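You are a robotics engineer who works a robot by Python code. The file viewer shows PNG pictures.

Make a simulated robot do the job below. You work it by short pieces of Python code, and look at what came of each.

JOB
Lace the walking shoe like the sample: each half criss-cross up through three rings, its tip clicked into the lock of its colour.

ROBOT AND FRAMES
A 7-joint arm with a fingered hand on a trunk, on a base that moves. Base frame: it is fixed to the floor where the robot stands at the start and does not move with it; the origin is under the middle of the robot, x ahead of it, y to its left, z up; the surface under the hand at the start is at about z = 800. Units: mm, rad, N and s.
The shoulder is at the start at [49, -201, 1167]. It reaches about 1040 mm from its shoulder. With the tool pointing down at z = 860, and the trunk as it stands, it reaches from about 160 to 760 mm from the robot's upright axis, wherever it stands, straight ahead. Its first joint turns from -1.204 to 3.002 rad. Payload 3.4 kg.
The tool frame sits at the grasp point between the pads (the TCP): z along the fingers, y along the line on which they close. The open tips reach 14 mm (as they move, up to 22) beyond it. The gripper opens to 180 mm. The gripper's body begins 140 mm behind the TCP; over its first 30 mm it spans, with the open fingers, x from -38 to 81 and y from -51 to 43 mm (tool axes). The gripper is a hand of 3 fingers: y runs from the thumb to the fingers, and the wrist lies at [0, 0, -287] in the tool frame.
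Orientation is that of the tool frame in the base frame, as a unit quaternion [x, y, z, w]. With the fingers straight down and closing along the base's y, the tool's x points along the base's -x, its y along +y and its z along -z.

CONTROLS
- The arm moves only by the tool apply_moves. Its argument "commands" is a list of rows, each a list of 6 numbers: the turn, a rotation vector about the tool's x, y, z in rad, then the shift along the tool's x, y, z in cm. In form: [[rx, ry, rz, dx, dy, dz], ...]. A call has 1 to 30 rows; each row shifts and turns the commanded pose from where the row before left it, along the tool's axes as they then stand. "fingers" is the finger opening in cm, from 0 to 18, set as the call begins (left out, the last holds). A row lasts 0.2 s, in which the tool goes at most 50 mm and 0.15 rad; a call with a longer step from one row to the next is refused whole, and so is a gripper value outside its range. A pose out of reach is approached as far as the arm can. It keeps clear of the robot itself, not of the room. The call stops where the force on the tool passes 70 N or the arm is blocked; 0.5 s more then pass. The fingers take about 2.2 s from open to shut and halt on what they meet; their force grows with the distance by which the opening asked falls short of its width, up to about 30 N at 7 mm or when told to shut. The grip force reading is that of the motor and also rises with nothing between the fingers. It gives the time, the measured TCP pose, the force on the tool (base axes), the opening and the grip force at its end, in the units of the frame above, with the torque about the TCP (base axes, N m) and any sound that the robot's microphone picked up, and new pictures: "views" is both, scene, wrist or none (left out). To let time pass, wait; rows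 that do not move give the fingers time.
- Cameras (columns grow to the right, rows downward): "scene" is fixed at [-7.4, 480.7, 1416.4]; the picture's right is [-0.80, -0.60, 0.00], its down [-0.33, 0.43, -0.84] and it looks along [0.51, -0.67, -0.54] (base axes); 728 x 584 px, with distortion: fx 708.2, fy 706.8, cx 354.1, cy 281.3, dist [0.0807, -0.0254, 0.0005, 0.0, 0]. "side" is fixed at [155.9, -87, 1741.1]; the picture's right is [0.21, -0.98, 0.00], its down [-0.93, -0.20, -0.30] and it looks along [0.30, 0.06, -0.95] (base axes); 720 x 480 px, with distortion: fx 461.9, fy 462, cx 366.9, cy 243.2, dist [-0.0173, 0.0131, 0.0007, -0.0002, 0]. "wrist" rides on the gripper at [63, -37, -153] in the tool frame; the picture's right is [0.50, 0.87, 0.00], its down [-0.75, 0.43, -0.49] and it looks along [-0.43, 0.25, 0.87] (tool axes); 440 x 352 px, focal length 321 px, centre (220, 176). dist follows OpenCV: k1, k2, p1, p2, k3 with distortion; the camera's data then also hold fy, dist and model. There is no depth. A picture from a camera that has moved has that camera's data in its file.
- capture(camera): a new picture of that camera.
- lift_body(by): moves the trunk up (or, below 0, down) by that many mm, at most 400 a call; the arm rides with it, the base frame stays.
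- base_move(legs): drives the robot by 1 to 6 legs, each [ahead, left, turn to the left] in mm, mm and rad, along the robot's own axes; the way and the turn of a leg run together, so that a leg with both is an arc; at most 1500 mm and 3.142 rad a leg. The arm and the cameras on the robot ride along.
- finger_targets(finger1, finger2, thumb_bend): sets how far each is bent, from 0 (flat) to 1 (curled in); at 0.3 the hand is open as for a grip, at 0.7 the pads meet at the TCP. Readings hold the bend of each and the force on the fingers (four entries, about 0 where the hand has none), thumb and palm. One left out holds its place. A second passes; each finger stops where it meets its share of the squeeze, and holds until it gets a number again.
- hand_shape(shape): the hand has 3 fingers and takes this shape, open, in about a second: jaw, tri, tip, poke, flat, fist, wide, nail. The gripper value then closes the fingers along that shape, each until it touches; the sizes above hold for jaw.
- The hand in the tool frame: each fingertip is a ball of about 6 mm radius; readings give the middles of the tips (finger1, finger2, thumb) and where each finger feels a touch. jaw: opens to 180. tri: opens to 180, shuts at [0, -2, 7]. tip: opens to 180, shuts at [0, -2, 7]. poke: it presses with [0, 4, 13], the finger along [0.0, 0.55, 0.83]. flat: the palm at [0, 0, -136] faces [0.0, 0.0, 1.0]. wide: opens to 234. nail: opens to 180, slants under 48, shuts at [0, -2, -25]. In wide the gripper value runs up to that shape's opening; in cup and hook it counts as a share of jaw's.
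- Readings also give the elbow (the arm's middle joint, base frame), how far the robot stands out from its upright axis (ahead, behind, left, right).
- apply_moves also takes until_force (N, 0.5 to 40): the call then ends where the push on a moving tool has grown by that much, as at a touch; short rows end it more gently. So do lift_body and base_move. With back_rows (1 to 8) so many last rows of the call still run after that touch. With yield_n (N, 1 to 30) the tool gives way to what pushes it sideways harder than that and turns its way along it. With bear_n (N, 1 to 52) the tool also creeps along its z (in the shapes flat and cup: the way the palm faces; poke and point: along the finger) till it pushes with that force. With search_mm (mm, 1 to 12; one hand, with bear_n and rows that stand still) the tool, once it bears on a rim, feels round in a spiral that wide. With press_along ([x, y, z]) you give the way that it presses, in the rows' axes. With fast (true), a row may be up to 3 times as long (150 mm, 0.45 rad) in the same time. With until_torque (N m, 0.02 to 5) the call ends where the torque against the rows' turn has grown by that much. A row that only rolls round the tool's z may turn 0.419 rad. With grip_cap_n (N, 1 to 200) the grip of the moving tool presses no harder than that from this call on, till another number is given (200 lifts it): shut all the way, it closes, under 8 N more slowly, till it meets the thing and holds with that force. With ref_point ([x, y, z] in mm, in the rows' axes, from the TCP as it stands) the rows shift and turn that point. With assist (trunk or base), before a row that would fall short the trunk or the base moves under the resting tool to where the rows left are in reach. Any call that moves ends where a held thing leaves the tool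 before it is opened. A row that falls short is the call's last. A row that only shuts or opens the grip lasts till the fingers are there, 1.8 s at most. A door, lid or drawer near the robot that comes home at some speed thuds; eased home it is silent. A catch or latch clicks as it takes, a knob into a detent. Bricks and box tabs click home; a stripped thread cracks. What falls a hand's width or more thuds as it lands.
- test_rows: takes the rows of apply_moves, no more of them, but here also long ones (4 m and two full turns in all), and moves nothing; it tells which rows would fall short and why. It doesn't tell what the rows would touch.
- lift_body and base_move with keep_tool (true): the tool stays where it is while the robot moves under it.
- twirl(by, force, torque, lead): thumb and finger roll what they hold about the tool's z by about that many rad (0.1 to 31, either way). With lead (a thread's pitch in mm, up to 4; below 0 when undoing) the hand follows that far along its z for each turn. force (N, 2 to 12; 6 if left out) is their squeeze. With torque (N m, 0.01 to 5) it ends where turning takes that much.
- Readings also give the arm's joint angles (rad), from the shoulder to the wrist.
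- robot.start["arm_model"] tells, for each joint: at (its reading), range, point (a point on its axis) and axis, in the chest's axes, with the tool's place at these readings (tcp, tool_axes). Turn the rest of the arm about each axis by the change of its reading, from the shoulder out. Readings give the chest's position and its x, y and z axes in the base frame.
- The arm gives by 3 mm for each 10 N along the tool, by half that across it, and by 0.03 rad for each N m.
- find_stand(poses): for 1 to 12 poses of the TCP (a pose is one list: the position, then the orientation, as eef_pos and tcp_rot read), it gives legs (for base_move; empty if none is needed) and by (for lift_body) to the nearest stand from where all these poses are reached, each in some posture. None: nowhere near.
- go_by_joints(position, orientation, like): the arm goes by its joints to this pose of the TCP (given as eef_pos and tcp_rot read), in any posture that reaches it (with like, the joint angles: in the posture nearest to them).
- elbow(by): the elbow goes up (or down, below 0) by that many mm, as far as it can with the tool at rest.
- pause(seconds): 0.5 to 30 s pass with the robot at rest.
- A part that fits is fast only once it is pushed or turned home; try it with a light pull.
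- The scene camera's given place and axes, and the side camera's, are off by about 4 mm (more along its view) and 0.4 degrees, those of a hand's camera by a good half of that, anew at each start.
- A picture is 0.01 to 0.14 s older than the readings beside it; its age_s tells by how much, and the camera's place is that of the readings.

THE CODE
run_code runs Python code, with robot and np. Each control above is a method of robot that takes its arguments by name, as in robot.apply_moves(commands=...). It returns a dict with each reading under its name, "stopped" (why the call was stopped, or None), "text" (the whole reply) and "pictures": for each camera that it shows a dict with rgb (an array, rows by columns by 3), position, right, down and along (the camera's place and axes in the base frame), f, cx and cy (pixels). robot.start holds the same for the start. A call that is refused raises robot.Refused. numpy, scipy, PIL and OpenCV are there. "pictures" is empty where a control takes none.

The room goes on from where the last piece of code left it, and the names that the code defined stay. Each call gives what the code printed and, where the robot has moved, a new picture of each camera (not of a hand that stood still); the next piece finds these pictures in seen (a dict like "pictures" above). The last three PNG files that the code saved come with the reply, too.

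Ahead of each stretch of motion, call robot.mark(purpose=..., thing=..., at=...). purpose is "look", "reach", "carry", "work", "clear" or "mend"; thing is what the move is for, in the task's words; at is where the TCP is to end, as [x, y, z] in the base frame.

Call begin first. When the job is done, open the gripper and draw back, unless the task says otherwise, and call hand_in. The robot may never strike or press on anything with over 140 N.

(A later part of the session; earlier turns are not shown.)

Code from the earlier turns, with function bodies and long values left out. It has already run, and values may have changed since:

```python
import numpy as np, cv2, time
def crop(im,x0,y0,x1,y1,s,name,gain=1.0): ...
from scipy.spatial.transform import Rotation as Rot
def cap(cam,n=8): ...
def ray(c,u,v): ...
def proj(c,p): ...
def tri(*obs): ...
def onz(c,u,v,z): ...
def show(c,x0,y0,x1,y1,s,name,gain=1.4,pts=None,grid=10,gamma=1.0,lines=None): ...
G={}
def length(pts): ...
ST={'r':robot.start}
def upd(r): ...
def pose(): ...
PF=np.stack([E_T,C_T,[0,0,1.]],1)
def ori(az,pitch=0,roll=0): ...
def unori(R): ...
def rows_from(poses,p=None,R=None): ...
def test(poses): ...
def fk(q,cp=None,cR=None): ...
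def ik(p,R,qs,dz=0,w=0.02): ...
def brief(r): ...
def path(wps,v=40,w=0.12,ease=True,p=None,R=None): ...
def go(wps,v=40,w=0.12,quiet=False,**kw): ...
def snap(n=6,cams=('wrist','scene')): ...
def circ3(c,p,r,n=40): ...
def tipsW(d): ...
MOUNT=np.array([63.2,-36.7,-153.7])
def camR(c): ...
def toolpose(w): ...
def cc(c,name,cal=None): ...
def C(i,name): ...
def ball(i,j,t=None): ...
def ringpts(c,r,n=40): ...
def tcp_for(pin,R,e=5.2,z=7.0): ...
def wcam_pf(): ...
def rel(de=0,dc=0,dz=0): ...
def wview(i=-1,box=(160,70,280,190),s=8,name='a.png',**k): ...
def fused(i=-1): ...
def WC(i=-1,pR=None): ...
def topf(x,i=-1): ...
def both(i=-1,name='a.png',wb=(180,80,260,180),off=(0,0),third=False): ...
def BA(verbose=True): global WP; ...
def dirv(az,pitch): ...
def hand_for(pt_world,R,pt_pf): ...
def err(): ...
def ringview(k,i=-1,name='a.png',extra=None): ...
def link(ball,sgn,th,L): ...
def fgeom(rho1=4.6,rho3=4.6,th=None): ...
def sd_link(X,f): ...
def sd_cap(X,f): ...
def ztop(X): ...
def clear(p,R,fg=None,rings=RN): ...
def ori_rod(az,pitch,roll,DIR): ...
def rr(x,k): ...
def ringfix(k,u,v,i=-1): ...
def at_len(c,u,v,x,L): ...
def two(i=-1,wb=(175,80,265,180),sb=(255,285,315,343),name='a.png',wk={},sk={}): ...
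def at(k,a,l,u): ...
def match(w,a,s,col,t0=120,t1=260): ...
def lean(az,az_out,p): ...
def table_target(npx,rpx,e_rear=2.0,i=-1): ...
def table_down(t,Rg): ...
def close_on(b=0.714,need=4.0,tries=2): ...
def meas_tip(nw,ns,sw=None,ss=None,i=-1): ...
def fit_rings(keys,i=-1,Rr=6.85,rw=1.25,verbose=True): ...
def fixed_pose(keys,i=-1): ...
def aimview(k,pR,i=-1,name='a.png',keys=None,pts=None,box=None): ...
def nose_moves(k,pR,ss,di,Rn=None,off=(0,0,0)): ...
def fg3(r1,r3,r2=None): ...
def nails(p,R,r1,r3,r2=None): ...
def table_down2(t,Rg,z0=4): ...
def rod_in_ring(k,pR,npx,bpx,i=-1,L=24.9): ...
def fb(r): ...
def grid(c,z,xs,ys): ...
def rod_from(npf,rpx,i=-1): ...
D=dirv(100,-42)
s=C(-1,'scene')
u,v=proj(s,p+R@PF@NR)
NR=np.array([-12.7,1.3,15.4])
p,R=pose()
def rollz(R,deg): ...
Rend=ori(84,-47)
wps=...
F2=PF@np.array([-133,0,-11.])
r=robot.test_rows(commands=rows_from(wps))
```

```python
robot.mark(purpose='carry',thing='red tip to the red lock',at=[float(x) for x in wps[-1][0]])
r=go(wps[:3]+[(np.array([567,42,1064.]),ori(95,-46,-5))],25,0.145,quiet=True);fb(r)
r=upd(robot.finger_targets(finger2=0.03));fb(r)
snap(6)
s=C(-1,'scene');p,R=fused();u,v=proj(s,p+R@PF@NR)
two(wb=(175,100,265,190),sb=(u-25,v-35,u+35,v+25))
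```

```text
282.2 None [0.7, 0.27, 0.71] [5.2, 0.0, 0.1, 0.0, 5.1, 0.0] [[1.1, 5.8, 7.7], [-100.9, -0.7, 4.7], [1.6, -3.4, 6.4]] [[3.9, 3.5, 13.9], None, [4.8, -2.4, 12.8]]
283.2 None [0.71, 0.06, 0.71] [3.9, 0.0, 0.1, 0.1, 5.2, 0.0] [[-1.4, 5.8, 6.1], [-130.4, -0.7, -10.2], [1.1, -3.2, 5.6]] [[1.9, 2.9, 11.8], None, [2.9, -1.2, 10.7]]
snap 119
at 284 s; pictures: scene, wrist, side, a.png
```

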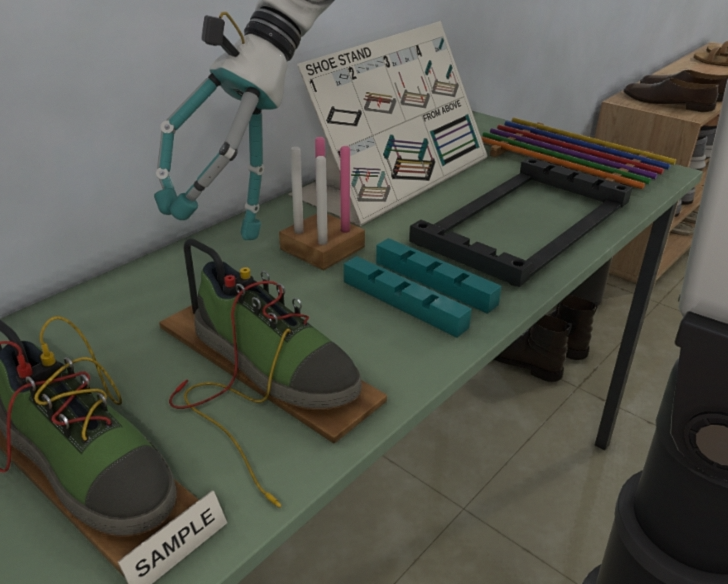

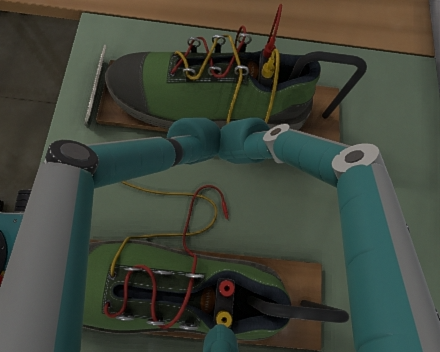

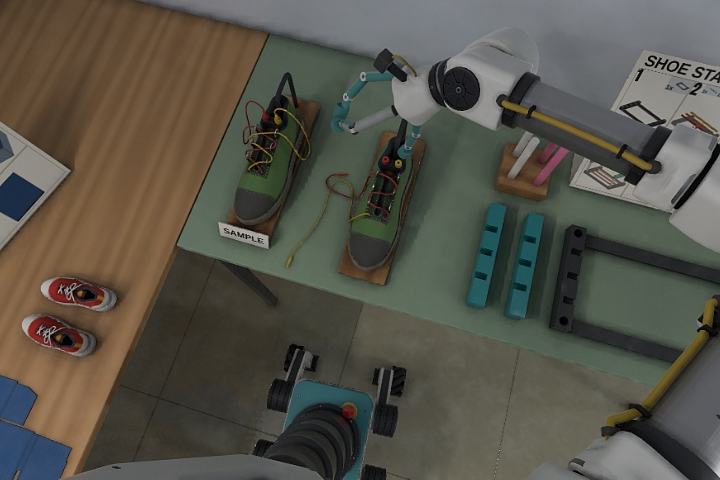

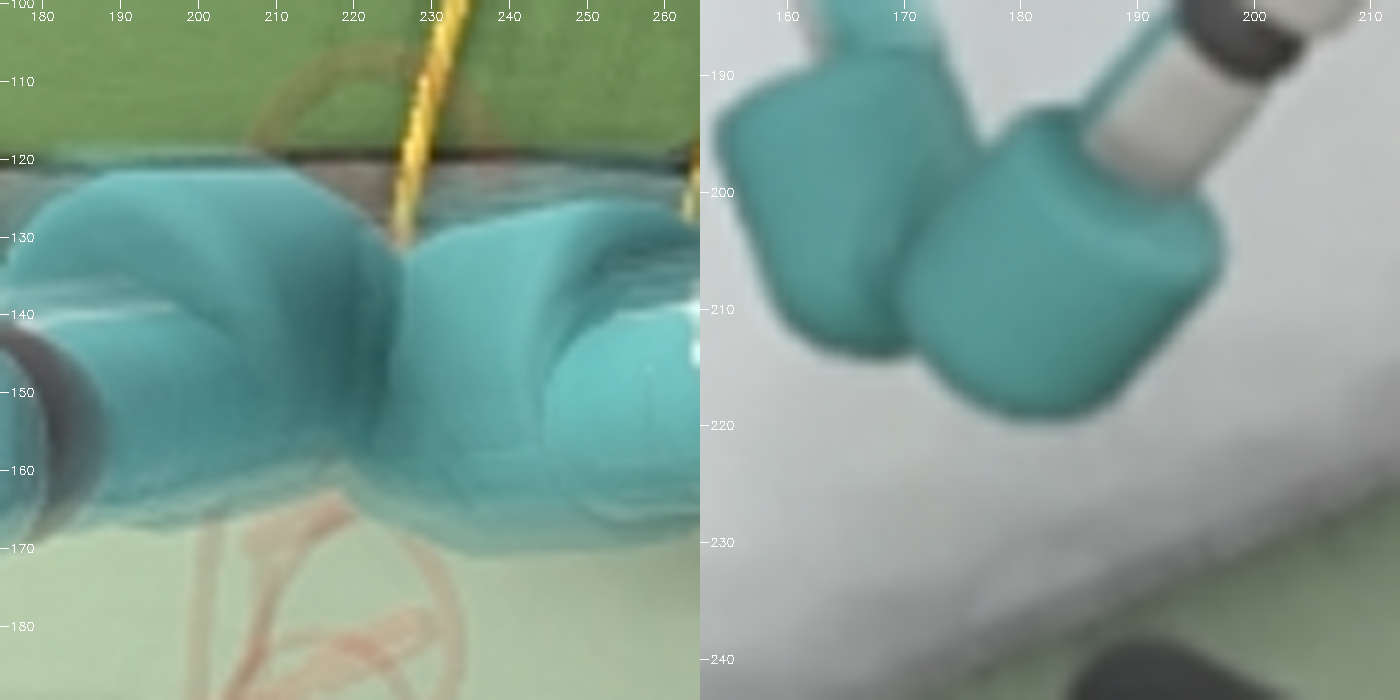

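```python
snap(16)
sd=cc(cap('side',12),'side')
show(WC(-1),170,165,260,255,9,'a.png',2.0,gamma=.85);
show(C(-1,'scene'),155,345,255,425,10,'b.png',1.7,gamma=.9);
show(sd,305,150,385,230,10,'c.png',1.8,gamma=.85);
print(ST['r']['text'])
```

```text
snap 120
clock: 283.2
eef_pos: [567.3, 41.3, 1065.3]
tcp_rot: [0.783, 0.483, 0.217, -0.326]
force: [-0.8, -0.2, -0.2]
mean force: [0.17, 0.22, 0.02]
ft_torque: [0.0, 0.0, 0.02]
grip_width: 0.3
gripper_force: 4.7
shape: fingers
bend: [0.71, 0.06, 0.71]
finger forces: [3.9, 0.0, 0.1, 0.1, 5.2, 0.0]
fingertips: [[1.7, 5.7, 6.1], [-113.3, 64.6, -10.2], [-0.6, -3.3, 5.6]]
touch: [[3.1, 1.6, 11.8], -, [1.9, -2.5, 10.7]]
joint angles: [1.59, 0.724, -1.787, 1.861, 1.984, -0.665, 1.344]
elbow: [329.2, -431.2, 1367.0]
trunk travel left (down, up): [-477.0, 65.0]
robot x, y, heading: [-0.8, -0.8, -0.0]
stands out: [622.0, 256.0, 239.0, 513.0]
chest position: [4.6, -5.6, 1370.0]
chest axes: [[1.0, 0.0, -0.0055], [0.0, 1.0, 0.0039], [0.0055, -0.0039, 1.0]]
at 285 s; pictures: a.png, b.png, c.png
```

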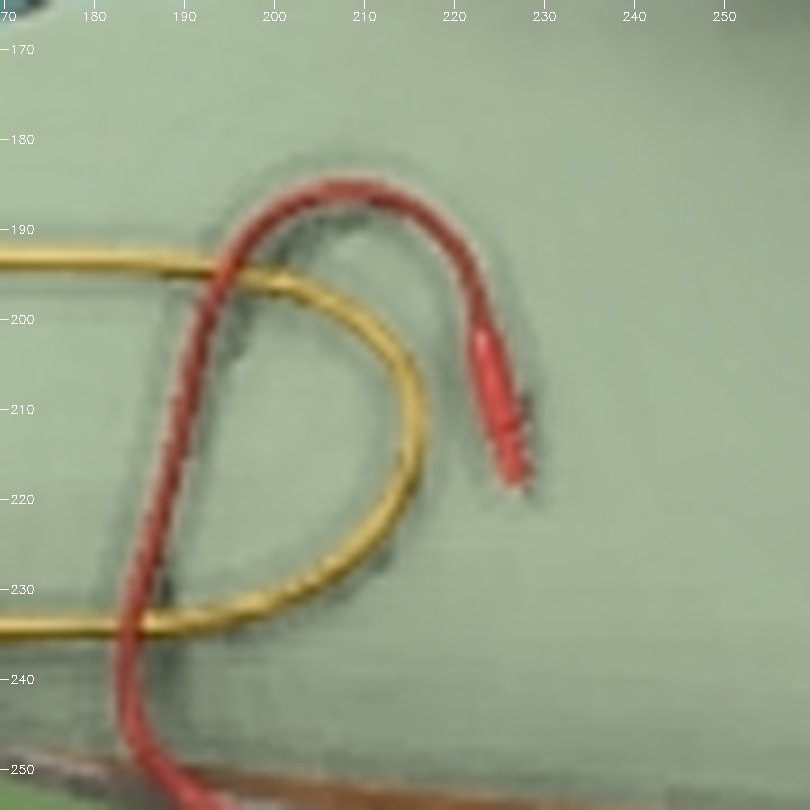

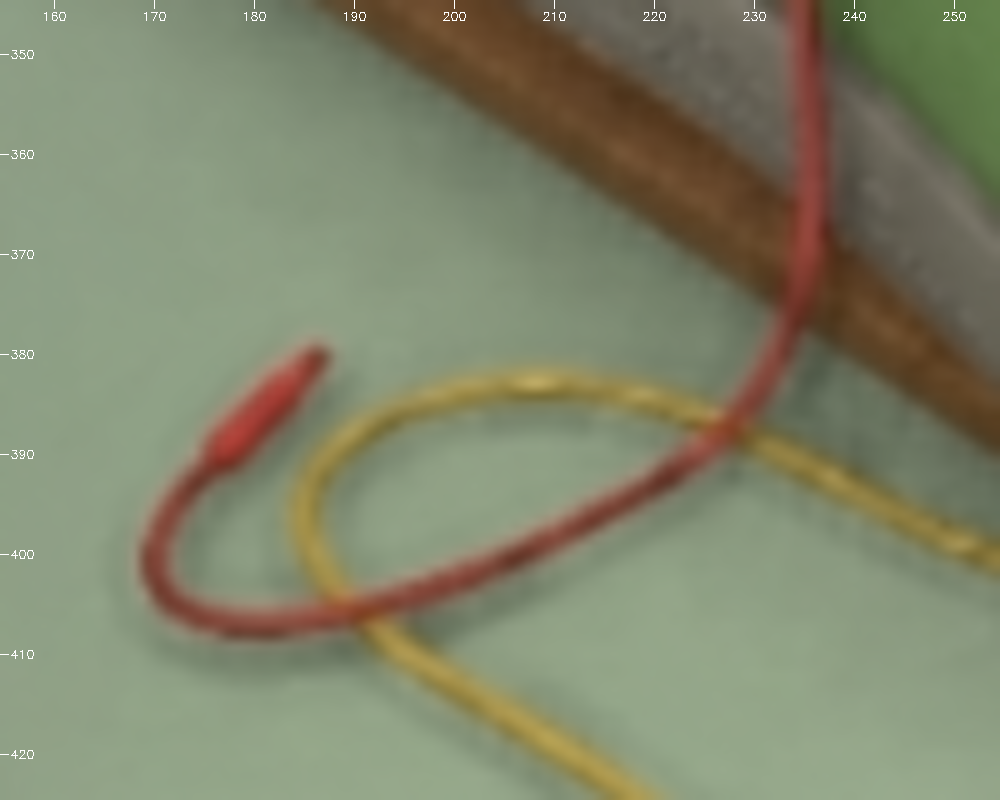

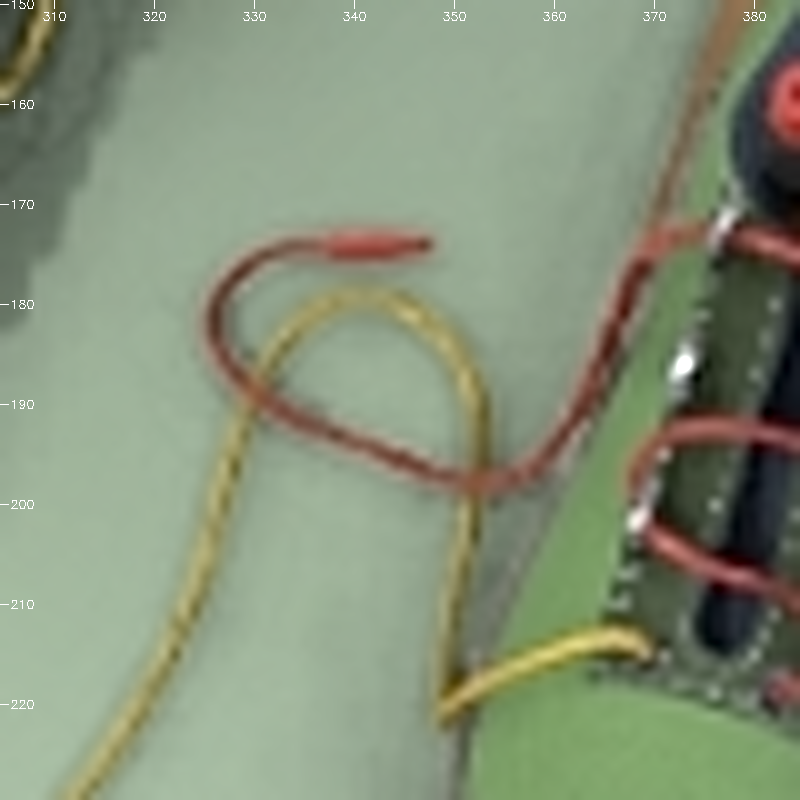

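```python
w=WC(-1);s=C(-1,'scene')
n,e=tri((w,227,218.7),(s,187,379.4),(sd,347.8,174.0));print(n,e)
b,e=tri((w,222.7,200.6),(s,176,391),(sd,336.6,174.1));print(b,e,np.linalg.norm(n-b))
print(onz(s,187,379.4,802.5),onz(s,176,391,803),onz(w,227,218.7,802.5),onz(w,222.7,200.6,803))
for px in ((203,197),(212,202),(216,210),(214,219),(209,226),(200,231)): print('yellow',onz(w,*px,802).round(1))
for px in ((220,192),(209,185.5),(195,194),(184,234)): print('red',onz(w,*px,803).round(1))
for px in ((291,305),(280,285),(310,305),(322,265)): print('heel',onz(w,*px,830).round(0))
```

```text
[594.07  49.96 803.08] [0.1, 0.6, 0.7]
[587.76  74.01 803.74] [0.2, 1.0, 1.1] 24.872766287999276
[593.88  49.52 802.5 ] [587.24  73.46 803.  ] [594.02  50.1  802.5 ] [587.65  74.23 803.  ]
yellow [561.   78.3 802. ]
yellow [573.4  71.9 802. ]
yellow [579.1  61.3 802. ]
yellow [576.8  49.1 802. ]
yellow [570.5  39.6 802. ]
yellow [559.   32.7 802. ]
red [583.7  86.  803. ]
red [568.4  94.4 803. ]
red [550.1  81.7 803. ]
red [538.5  28.  803. ]
heel [669. -52. 830.]
heel [656. -31. 830.]
heel [691. -52. 830.]
heel [709.  -6. 830.]
at 285 s; pictures: none, as the robot has not moved
```

```python
def curve3(c,pts,s,col,t0,t1):
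    out=[]
    for a in pts:
        x,y,uv=match(c,a,s,col,t0,t1);out.append(x);print(a,x.round(0),round(float(y)),uv.round(0))
    return np.array(out)
show(w,215,30,300,135,8,'a.png',2.0,gamma=.85);
show(sd,270,95,325,175,10,'b.png',1.8,gamma=.85);
show(s,30,305,135,420,8,'c.png',1.7,gamma=.9);
```

```text
at 285 s; pictures: a.png, b.png, c.png
```

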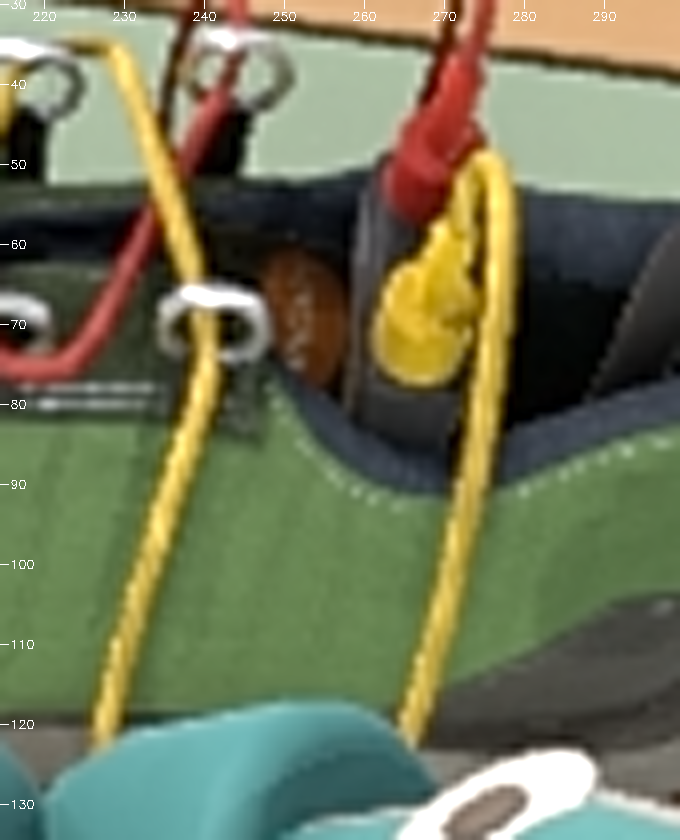

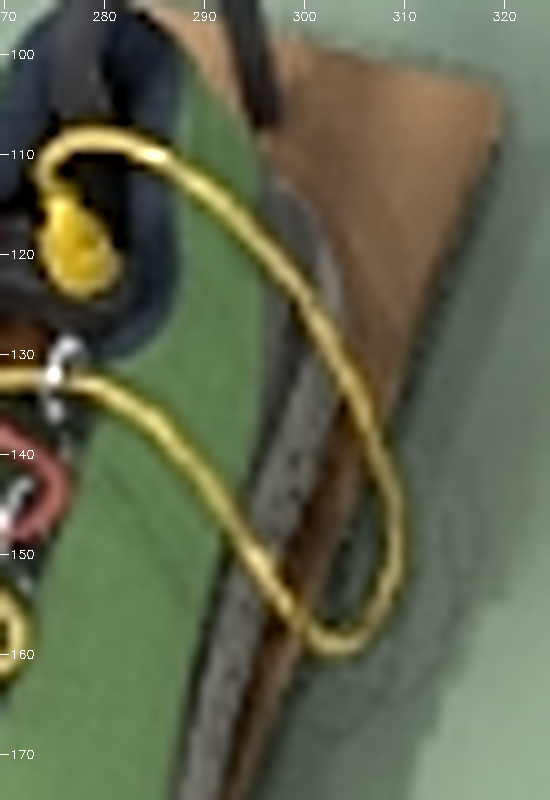

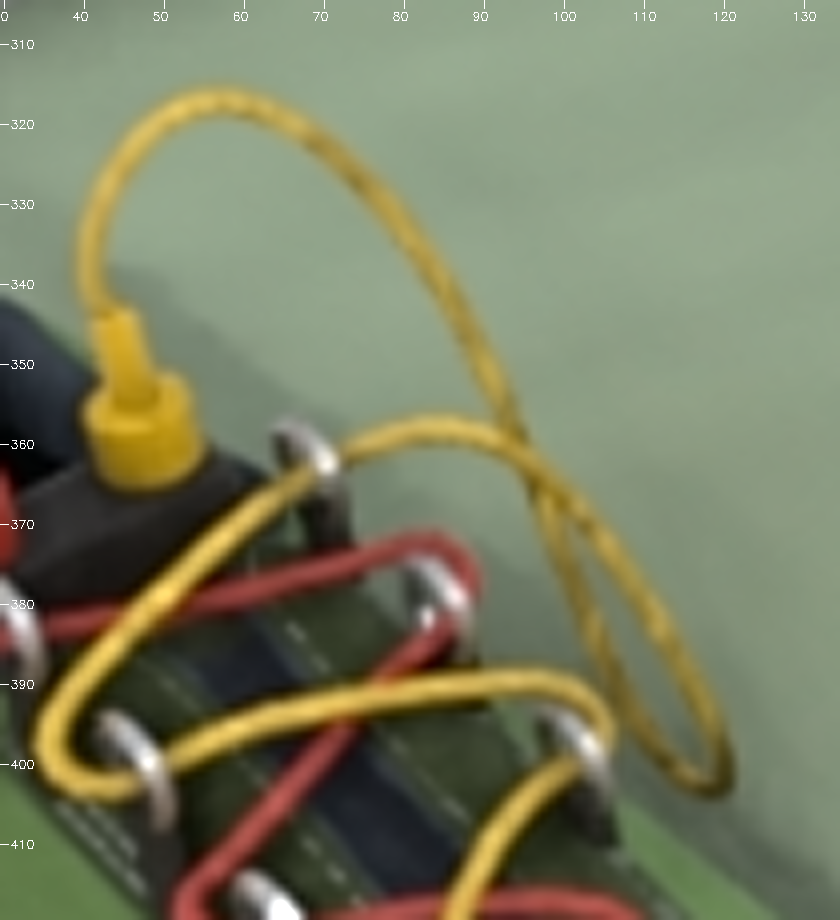

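```python
P=curve3(sd,[(286,137),(291,144),(296,152),(300,158),(304,159.5),(308,155),(309.5,148),(307,138),(302,127),(295,118),(286,111)],w,'y',850,1040)
P2=curve3(sd,[(286,137),(291,144),(296,152),(300,158),(304,159.5),(308,155),(309.5,148),(307,138),(302,127),(295,118),(286,111)],s,'y',850,1040)
```

```text
(286, 137) [592. 172. 923.] 66 [237.  89.]
(291, 144) [588. 163. 904.] 60 [232. 104.]
(296, 152) [586. 156. 879.] 53 [227. 120.]
(300, 158) [519. 114. 992.] 19 [156. 100.]
(304, 159.5) [517. 106. 993.] 19 [153. 108.]
(308, 155) [526. 100. 996.] 18 [163. 113.]
(309.5, 148) [ 537.  100. 1001.] 19 [177. 111.]
(307, 138) [581. 121. 956.] 58 [228. 116.]
(302, 127) [584. 128. 988.] 63 [236.  92.]
(295, 118) [ 582.  136. 1017.] 62 [238.  61.]
(286, 111) [617. 169. 978.] 83 [271.  60.]
(286, 137) [623. 190. 864.] 70 [ 67. 393.]
(291, 144) [608. 175. 865.] 65 [ 87. 390.]
(296, 152) [587. 156. 877.] 51 [111. 382.]
(300, 158) [586. 151. 853.] 38 [119. 395.]
(304, 159.5) [533. 114. 960.] 33 [162. 322.]
(308, 155) [606. 141. 835.] 40 [118. 394.]
(309.5, 148) [617. 139. 847.] 52 [112. 382.]
(307, 138) [628. 144. 869.] 56 [ 99. 367.]
(302, 127) [644. 158. 882.] 58 [ 79. 359.]
(295, 118) [662. 178. 882.] 49 [ 54. 362.]
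(286, 111) [652. 189. 920.] 76 [ 43. 344.]
at 285 s; pictures: none, as the robot has not moved
```

```python
TH=np.array([7.6,-13.3,7.3])
def thumb_at(x,y,az,z):
    R=ori(az);t=hand_for([x,y,0],R,TH)[0];t[2]=z;return t,R
A=thumb_at(585,47.5,148,845)
wps=[(np.array([585,50,1020.]),ori(128,-18,-2)),(np.array([597,54,950.]),ori(146,-2)),A]
F2=PF@np.array([-133,0,-11.])
for q,Q in path(wps,30,0.145): print(q.round(0),unori(Q).round(0),'f2',(q+Q@F2).round(0))
robot.mark(purpose='mend',thing='red tip on the table',at=[float(x) for x in A[0]-[0,0,29]])
r=upd(robot.finger_targets(finger1=0.663,thumb_bend=0.663,finger2=0.03));fb(r)
go(wps,30,0.145)
snap(8)
w=WC(-1);p,R=fused()
tips=np.array(ST['r']['fingertips']);X=(p+tips@R.T);print(X);X[:,2]=803
show(w,140,50,300,210,6,'a.png',2.0,gamma=.85,grid=20,pts=proj(w,np.vstack([n,b,X[0],X[2]])));
```

```text
[ 569.   42. 1061.] [ 99. -43.  -6.] f2 [584. -61. 978.]
[ 572.   44. 1053.] [106. -38.  -6.] f2 [601. -64. 979.]
[ 575.   45. 1044.] [112. -33.  -6.] f2 [618. -65. 982.]
[ 579.   47. 1036.] [117. -28.  -5.] f2 [634. -63. 984.]
[ 582.   49. 1028.] [123. -23.  -4.] f2 [650. -59. 987.]
[ 585.   50. 1018.] [129. -18.  -2.] f2 [666. -52. 988.]
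[589.  51. 995.] [135. -12.  -2.] f2 [682. -43. 977.]
[593.  53. 971.] [141.  -7.  -1.] f2 [696. -32. 967.]
[597.  54. 948.] [146.  -2.  -0.] f2 [708. -20. 954.]
[597.  54. 918.] [147.  -1.  -0.] f2 [709. -19. 926.]
[598.  54. 889.] [147.  -1.  -0.] f2 [710. -18. 898.]
[598.  55. 860.] [148.  -0.  -0.] f2 [711. -16. 870.]
[598.  55. 845.] [148.  -0.   0.] f2 [711. -16. 856.]
285.9 None [0.66, 0.03, 0.66] [0.0, 0.1, 0.0, 0.0, 0.0, 0.0] [[7.3, 12.3, 6.9], [-134.7, -0.4, -12.2], [8.8, -14.2, 7.0]] []
t 288.9 stop None pos [596.2  56.7 845.5] ori [147.99  -0.23   0.  ] F [1.1, 0.2, 0.0] w 11.7 bend [0.66, 0.03, 0.66] ff [0.1, 0.1, 0.1, 0.1, 0.0, 0.0]
   tips [[12.5, 7.0, 6.9], [-116.8, 67.0, -12.2], [0.5, -16.7, 7.0]] q [ 1.45  0.08 -2.06  1.3   1.58 -1.06  0.76]
    joints allow a turn about the tool's z of: [2.269, -3.665]
snap 121
[[596.3   71.24 837.91]
 [710.05 -14.78 856.46]
 [581.    49.52 837.86]]
at 289 s; pictures: scene, wrist, side, a.png
```

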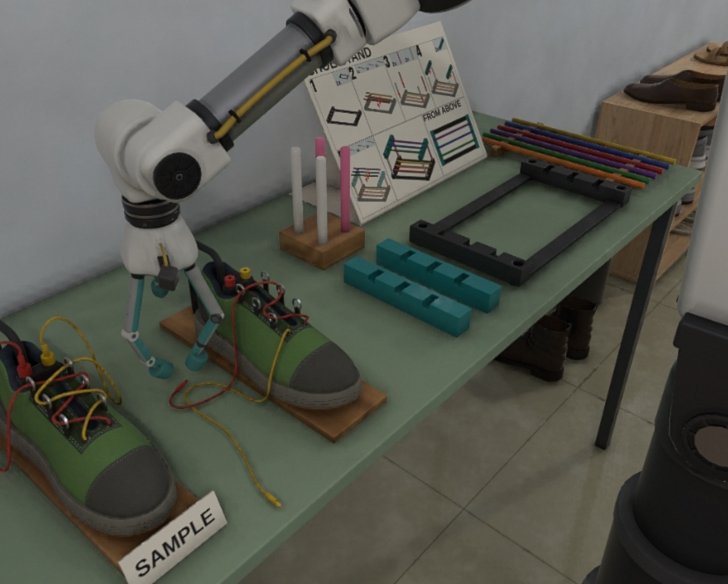

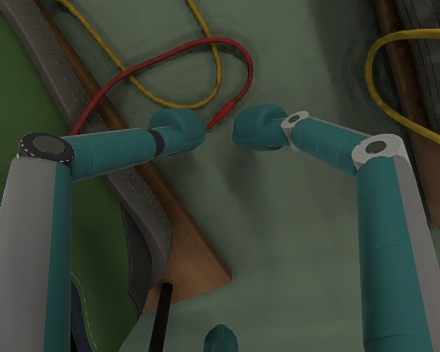

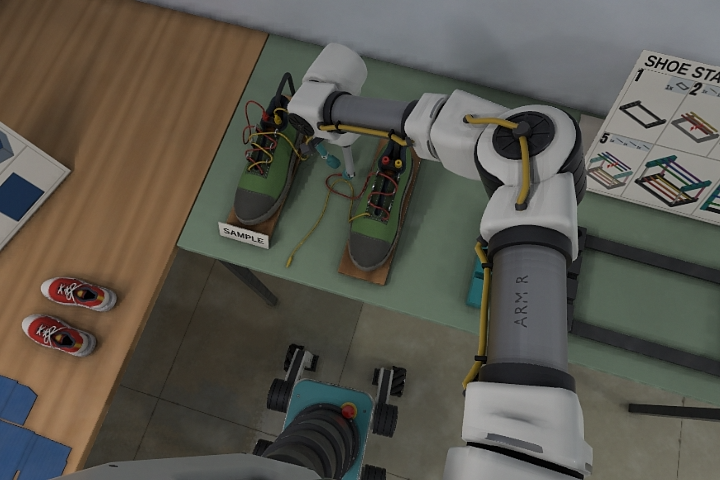

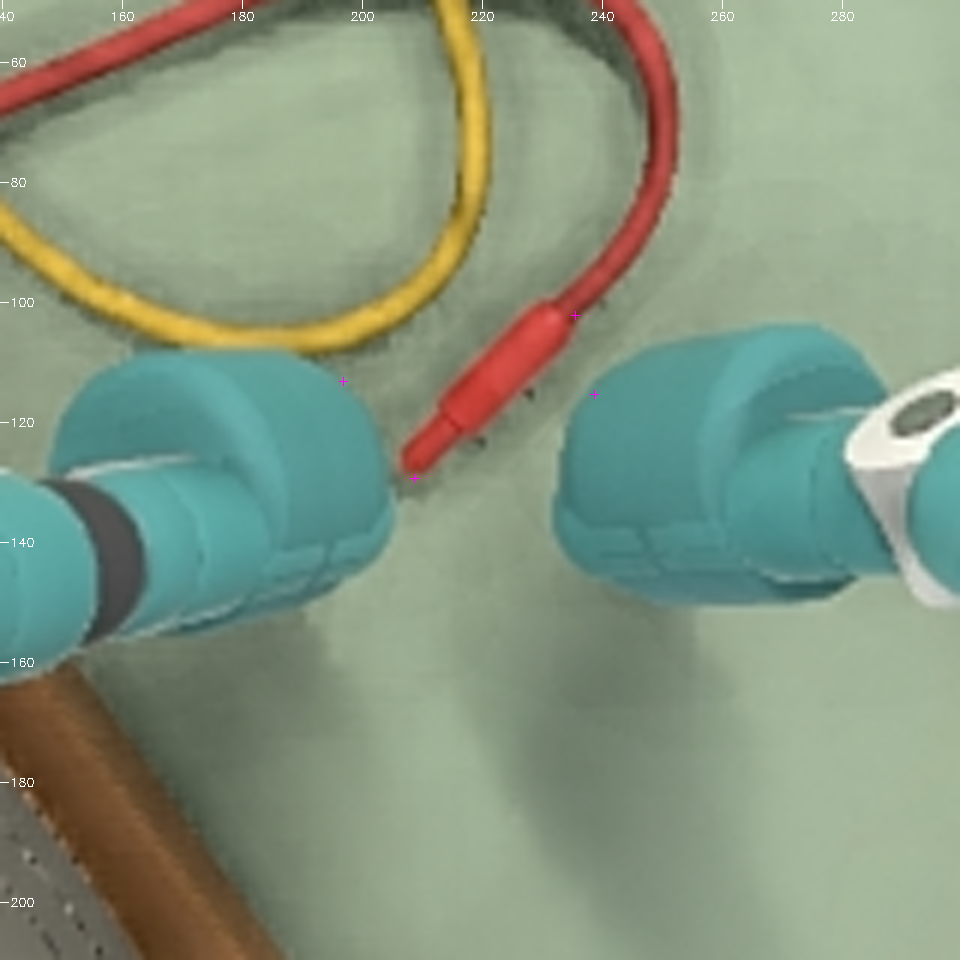

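```python
n2=onz(w,207.5,128,802.6);b2=onz(w,233.6,101.4,803);sh=(n2+b2-n-b)/2-err();sh[2]=0;print(n2,b2,sh)
def S(x,y,az,z): 
    t,R=thumb_at(x,y,az,z);return t+sh,R
A=S(585,47.5,148,816.0)
poses=path([(A[0]+[0,0,16],A[1]),(A[0]+[0,0,4],A[1])],9,0.05)+[(A[0]+[0,0,z],A[1]) for z in (2,0.8,0)]
r=upd(robot.apply_moves(commands=rows_from(poses),until_force=2.0));brief(r)
snap(4)
w=WC(-1);p,R=fused()
show(w,160,80,280,190,8,'a.png',2.0,gamma=.85,grid=20);
```

```text
[593.13  49.7  802.6 ] [586.98  73.15 803.  ] [-0.67 -0.77  0.  ]
t 290.9 stop None pos [598.6  53.5 815.5] ori [147.99  -0.23   0.  ] F [-0.1, -0.6, 0.4] w 11.7 bend [0.66, 0.03, 0.66] ff [0.0, 0.0, 0.0, 0.0, 0.0, 0.0]
   tips [[12.5, 7.0, 6.9], [-116.8, 67.0, -12.2], [0.5, -16.7, 7.0]] q [ 1.4   0.06 -2.07  1.23  1.56 -1.04  0.73]
    joints allow a turn about the tool's z of: [2.269, -3.665]
snap 122
at 291 s; pictures: scene, wrist, side, a.png
```

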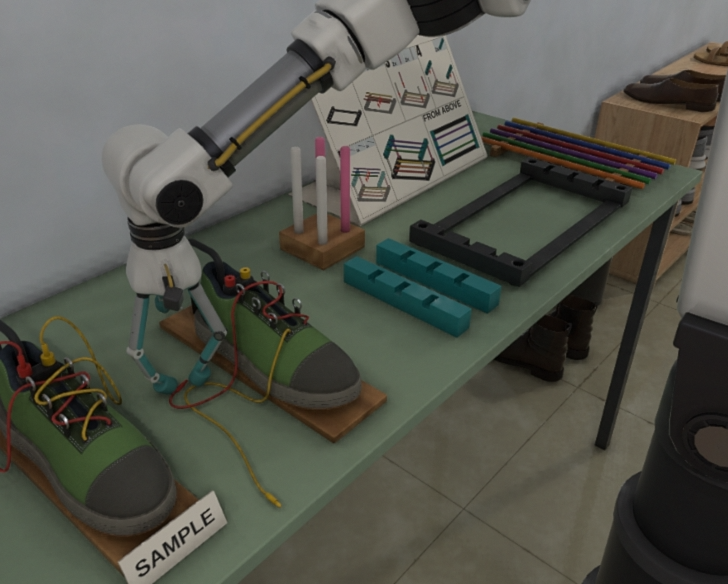

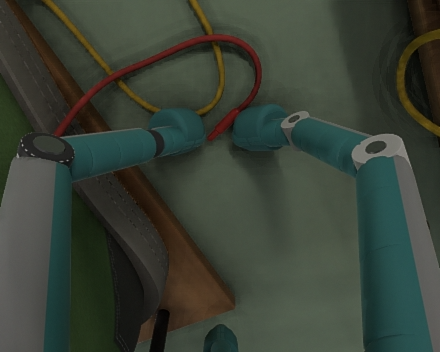

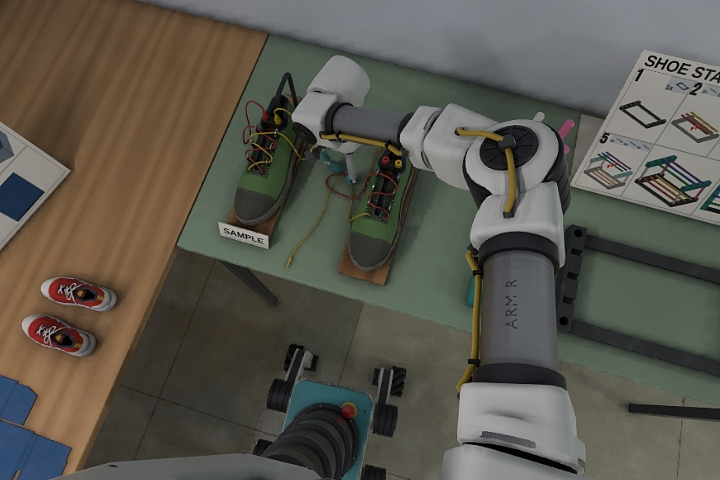

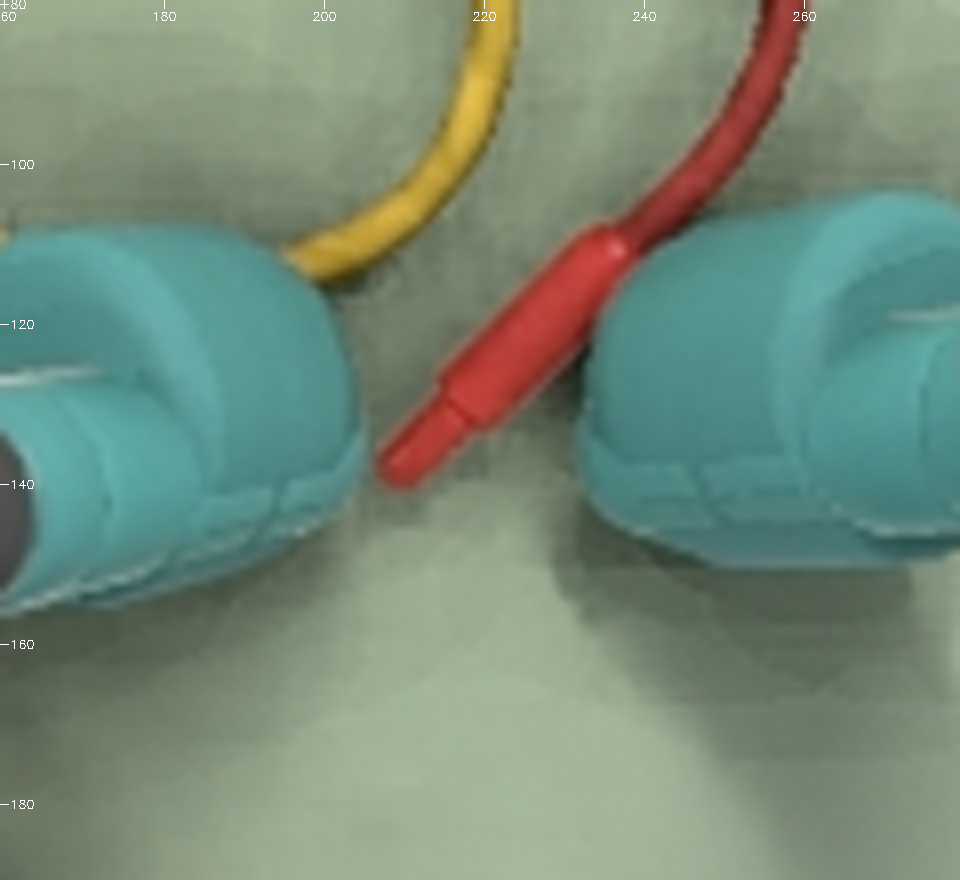

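```python
z=pose()[0][2]+0.2
wps=[S(586.5,52.5,150,z),S(593,55.5,156,z),S(599,59.5,162,z),S(602.5,64,167,z)]
robot.mark(purpose='mend',thing='turn the red tip on the table',at=[float(x) for x in wps[-1][0]])
go(wps,4.5,0.06)
snap(8)
w=WC(-1);p,R=fused()
show(w,160,80,280,190,8,'a.png',2.0,gamma=.85,grid=20);
```

```text
t 293.1 stop None pos [613.1  74.5 815.1] ori [166.82   0.24  -0.08] F [-0.3, 0.3, 0.4] w 11.4 bend [0.66, 0.03, 0.66] ff [0.0, 0.0, 0.1, 0.0, 0.0, 0.0]
   tips [[12.5, 7.0, 6.9], [-116.8, 67.0, -12.2], [0.2, -14.6, 6.6]] q [ 1.37 -0.01 -2.05  1.1   1.58 -1.05  0.35]
    joints allow a turn about the tool's z of: [2.618, -3.316]
snap 123
at 293 s; pictures: scene, wrist, side, a.png
```

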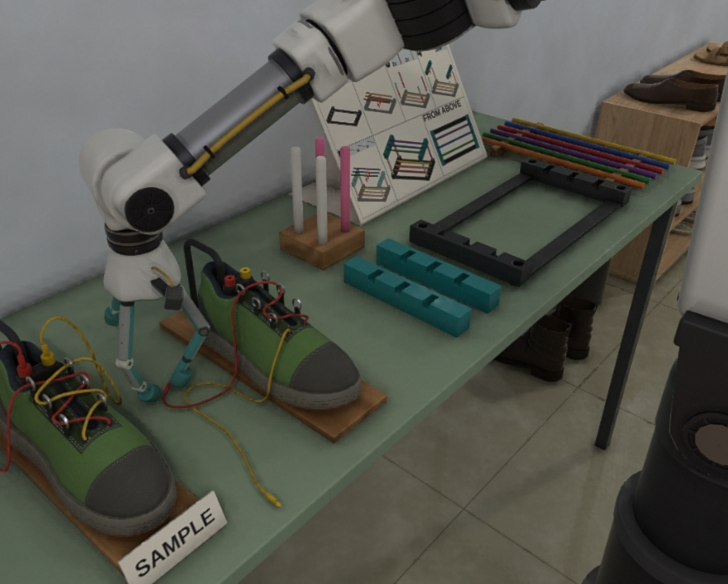

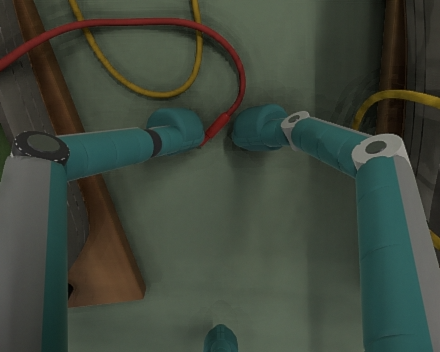

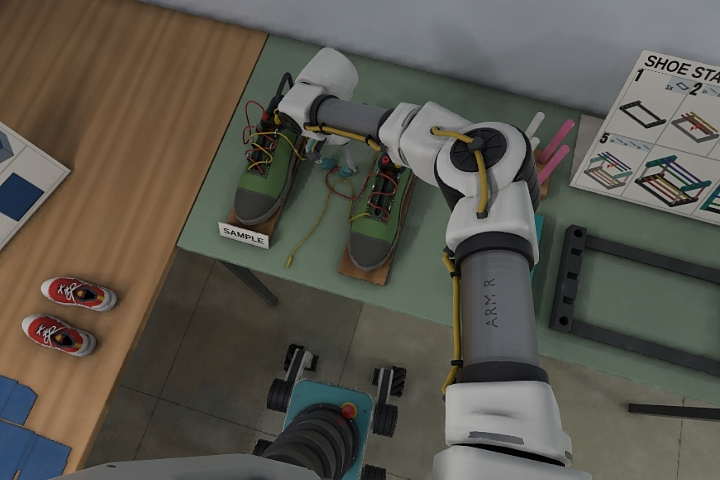

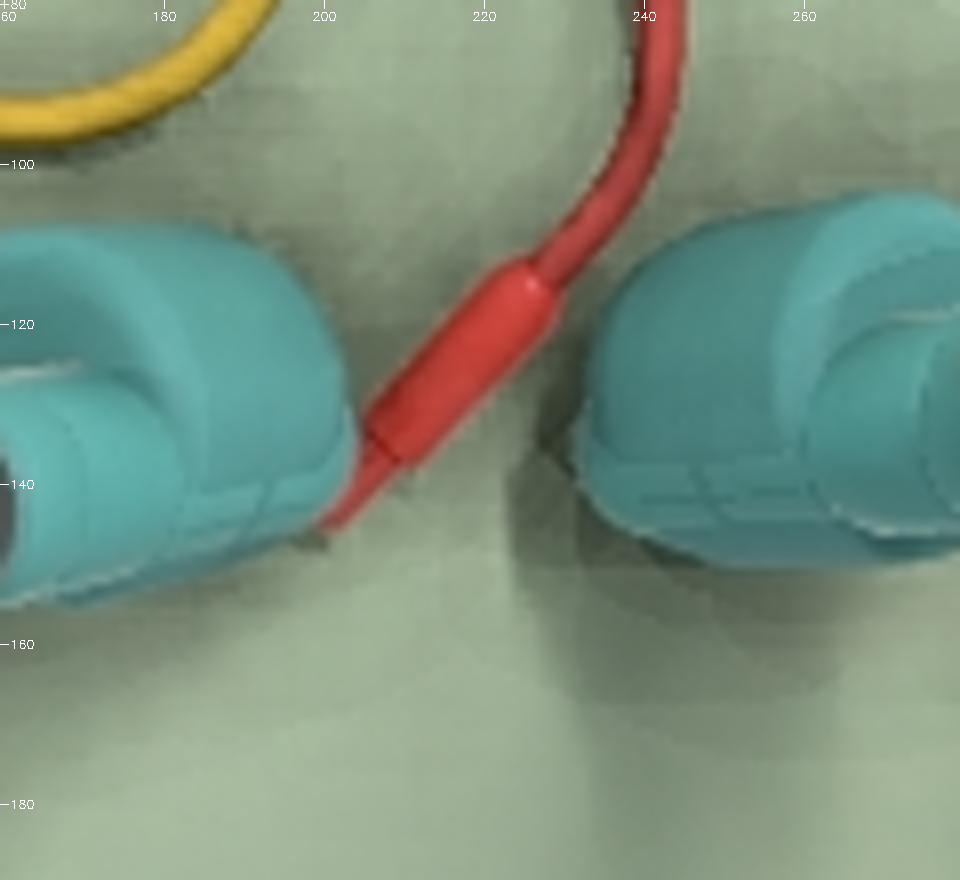

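```python
n=onz(w,198.7,146,802.6);b=onz(w,228.2,113.8,803);dr=(n-b)/np.linalg.norm(n-b);print(n,b,np.linalg.norm(n-b),np.degrees(np.arctan2(dr[1],dr[0]))%360)
Rg=ori(146);pin=b+dr*7.2
tg=hand_for(pin-err(),Rg,(4.3,0.25,0))[0];tg[2]=pose()[0][2]+0.3;print(tg,'f2',tg+Rg@F2,'mid',tg+Rg@PF@np.array([32,56,-62]))
robot.mark(purpose='reach',thing='red tip on the table',at=[float(x) for x in tg])
go([(tg,Rg)],4,0.09)
snap(8)
w=WC(-1);p,R=fused()
show(w,160,80,280,190,8,'a.png',2.0,gamma=.85,grid=10,pts=proj(w,np.array([p+R@PF@np.array([4.3,0.25,12]),p+R@PF@np.array([12,0.25,12])])));
```

```text
[611.15  63.76 802.6 ] [596.34  84.24 803.  ] 25.273419383346056 305.86729991373744
[604.28  75.05 815.4 ] f2 [714.55   0.68 826.4 ] mid [609.07 139.37 877.4 ]
t 294.9 stop None pos [603.6  74.4 815.9] ori [146.15   0.01   0.23] F [0.5, 1.2, -0.3] w 11.6 bend [0.66, 0.03, 0.65] ff [0.0, 0.0, 0.0, 0.0, 0.0, 0.0]
   tips [[12.5, 7.0, 6.9], [-116.8, 67.0, -12.2], [0.1, -15.9, 6.8]] q [ 1.38  0.   -2.07  1.15  1.58 -1.05  0.74]
    joints allow a turn about the tool's z of: [2.269, -3.665]
snap 124
at 295 s; pictures: scene, wrist, side, a.png
```

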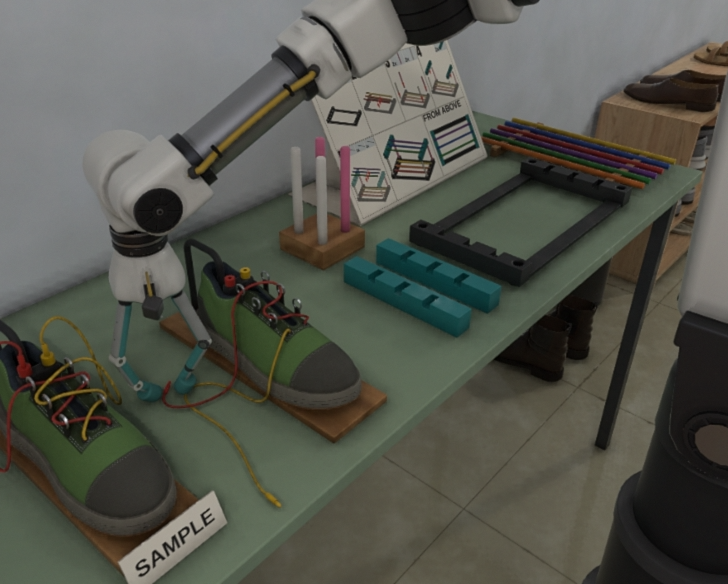

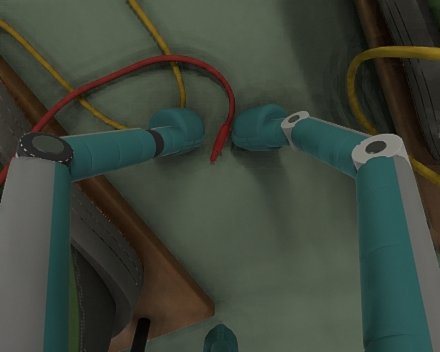

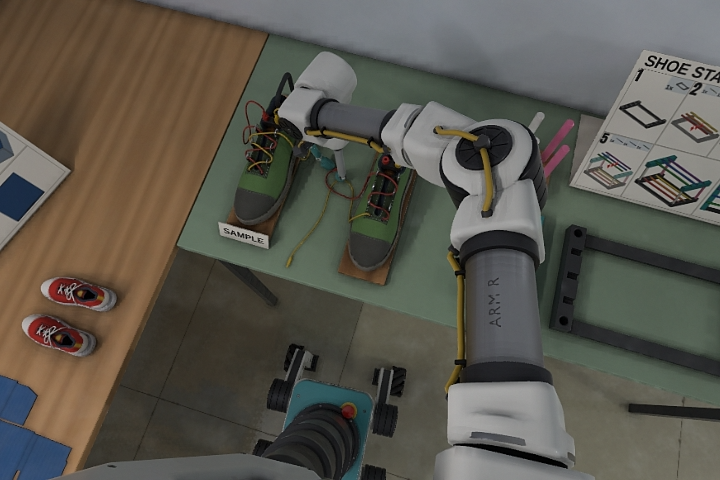

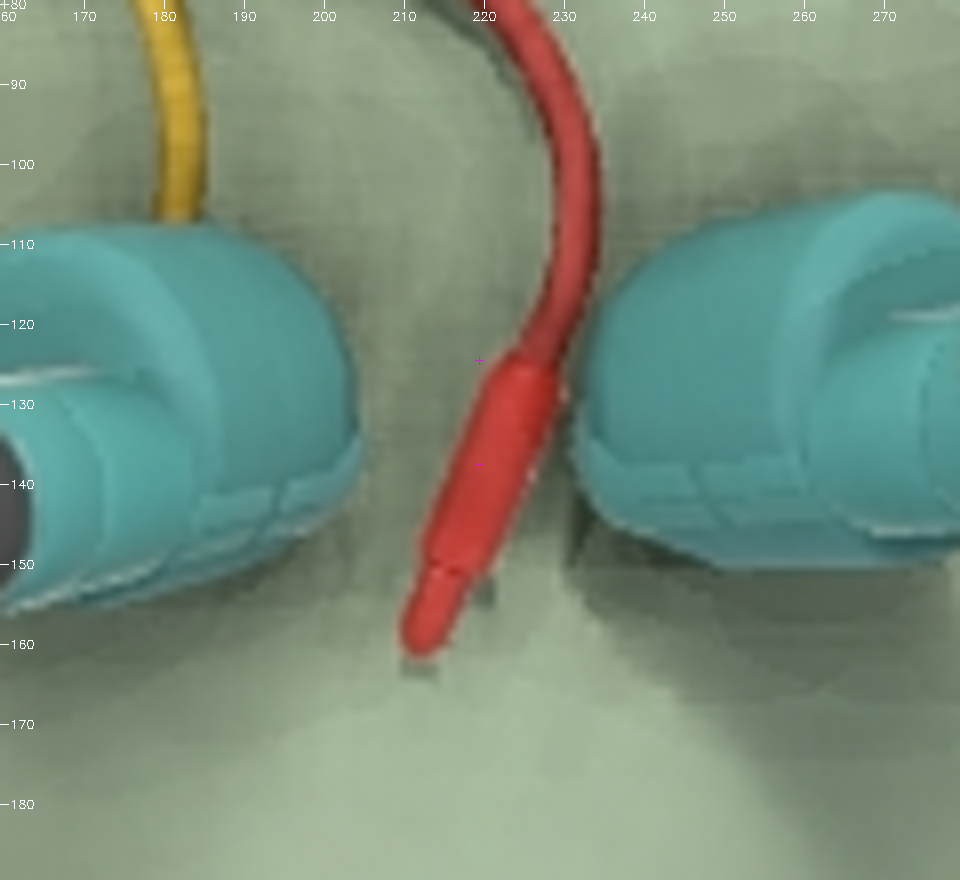

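```python
p,R=pose();t=p+R@PF@np.array([0.8,1.2,0])
r=upd(robot.apply_moves(commands=rows_from([(t,R)]+[(t+[0,0,z],R) for z in (-0.6,-1.1,-1.6,-2.1)]),until_force=1.5));brief(r)
snap(6)
w=WC(-1);p,R=fused()
show(w,160,80,280,190,8,'a.png',2.0,gamma=.85,grid=10,pts=proj(w,np.array([p+R@PF@np.array([4.3,0.25,12]),p+R@PF@np.array([12,0.25,12])])));
```

```text
t 296.8 stop stopped in row 5: the force on the tool changed by as much as was asked; the commanded pose now lies on the row's line, as far along as the tool got pos [603.7  75.  815. ] ori [146.15   0.01   0.23] F [-0.5, -0.7, 2.2] w 12.3 bend [0.66, 0.03, 0.65] ff [1.6, 0.1, 0.0, 0.0, 0.0, 0.0]
   tips [[14.1, 9.0, 6.7], [-116.8, 67.0, -12.2], [0.1, -15.9, 6.8]] q [ 1.38 -0.   -2.06  1.15  1.58 -1.05  0.74]
    touch: [[13.5, 7.9, 14.0], -, -] | joints allow a turn about the tool's z of: [2.269, -3.665] | stopped in row 5: the force on the tool changed by as much as was asked; the commanded pose now lies on the row's line, as far along as the tool got
snap 125
at 297 s; pictures: scene, wrist, side, a.png
```

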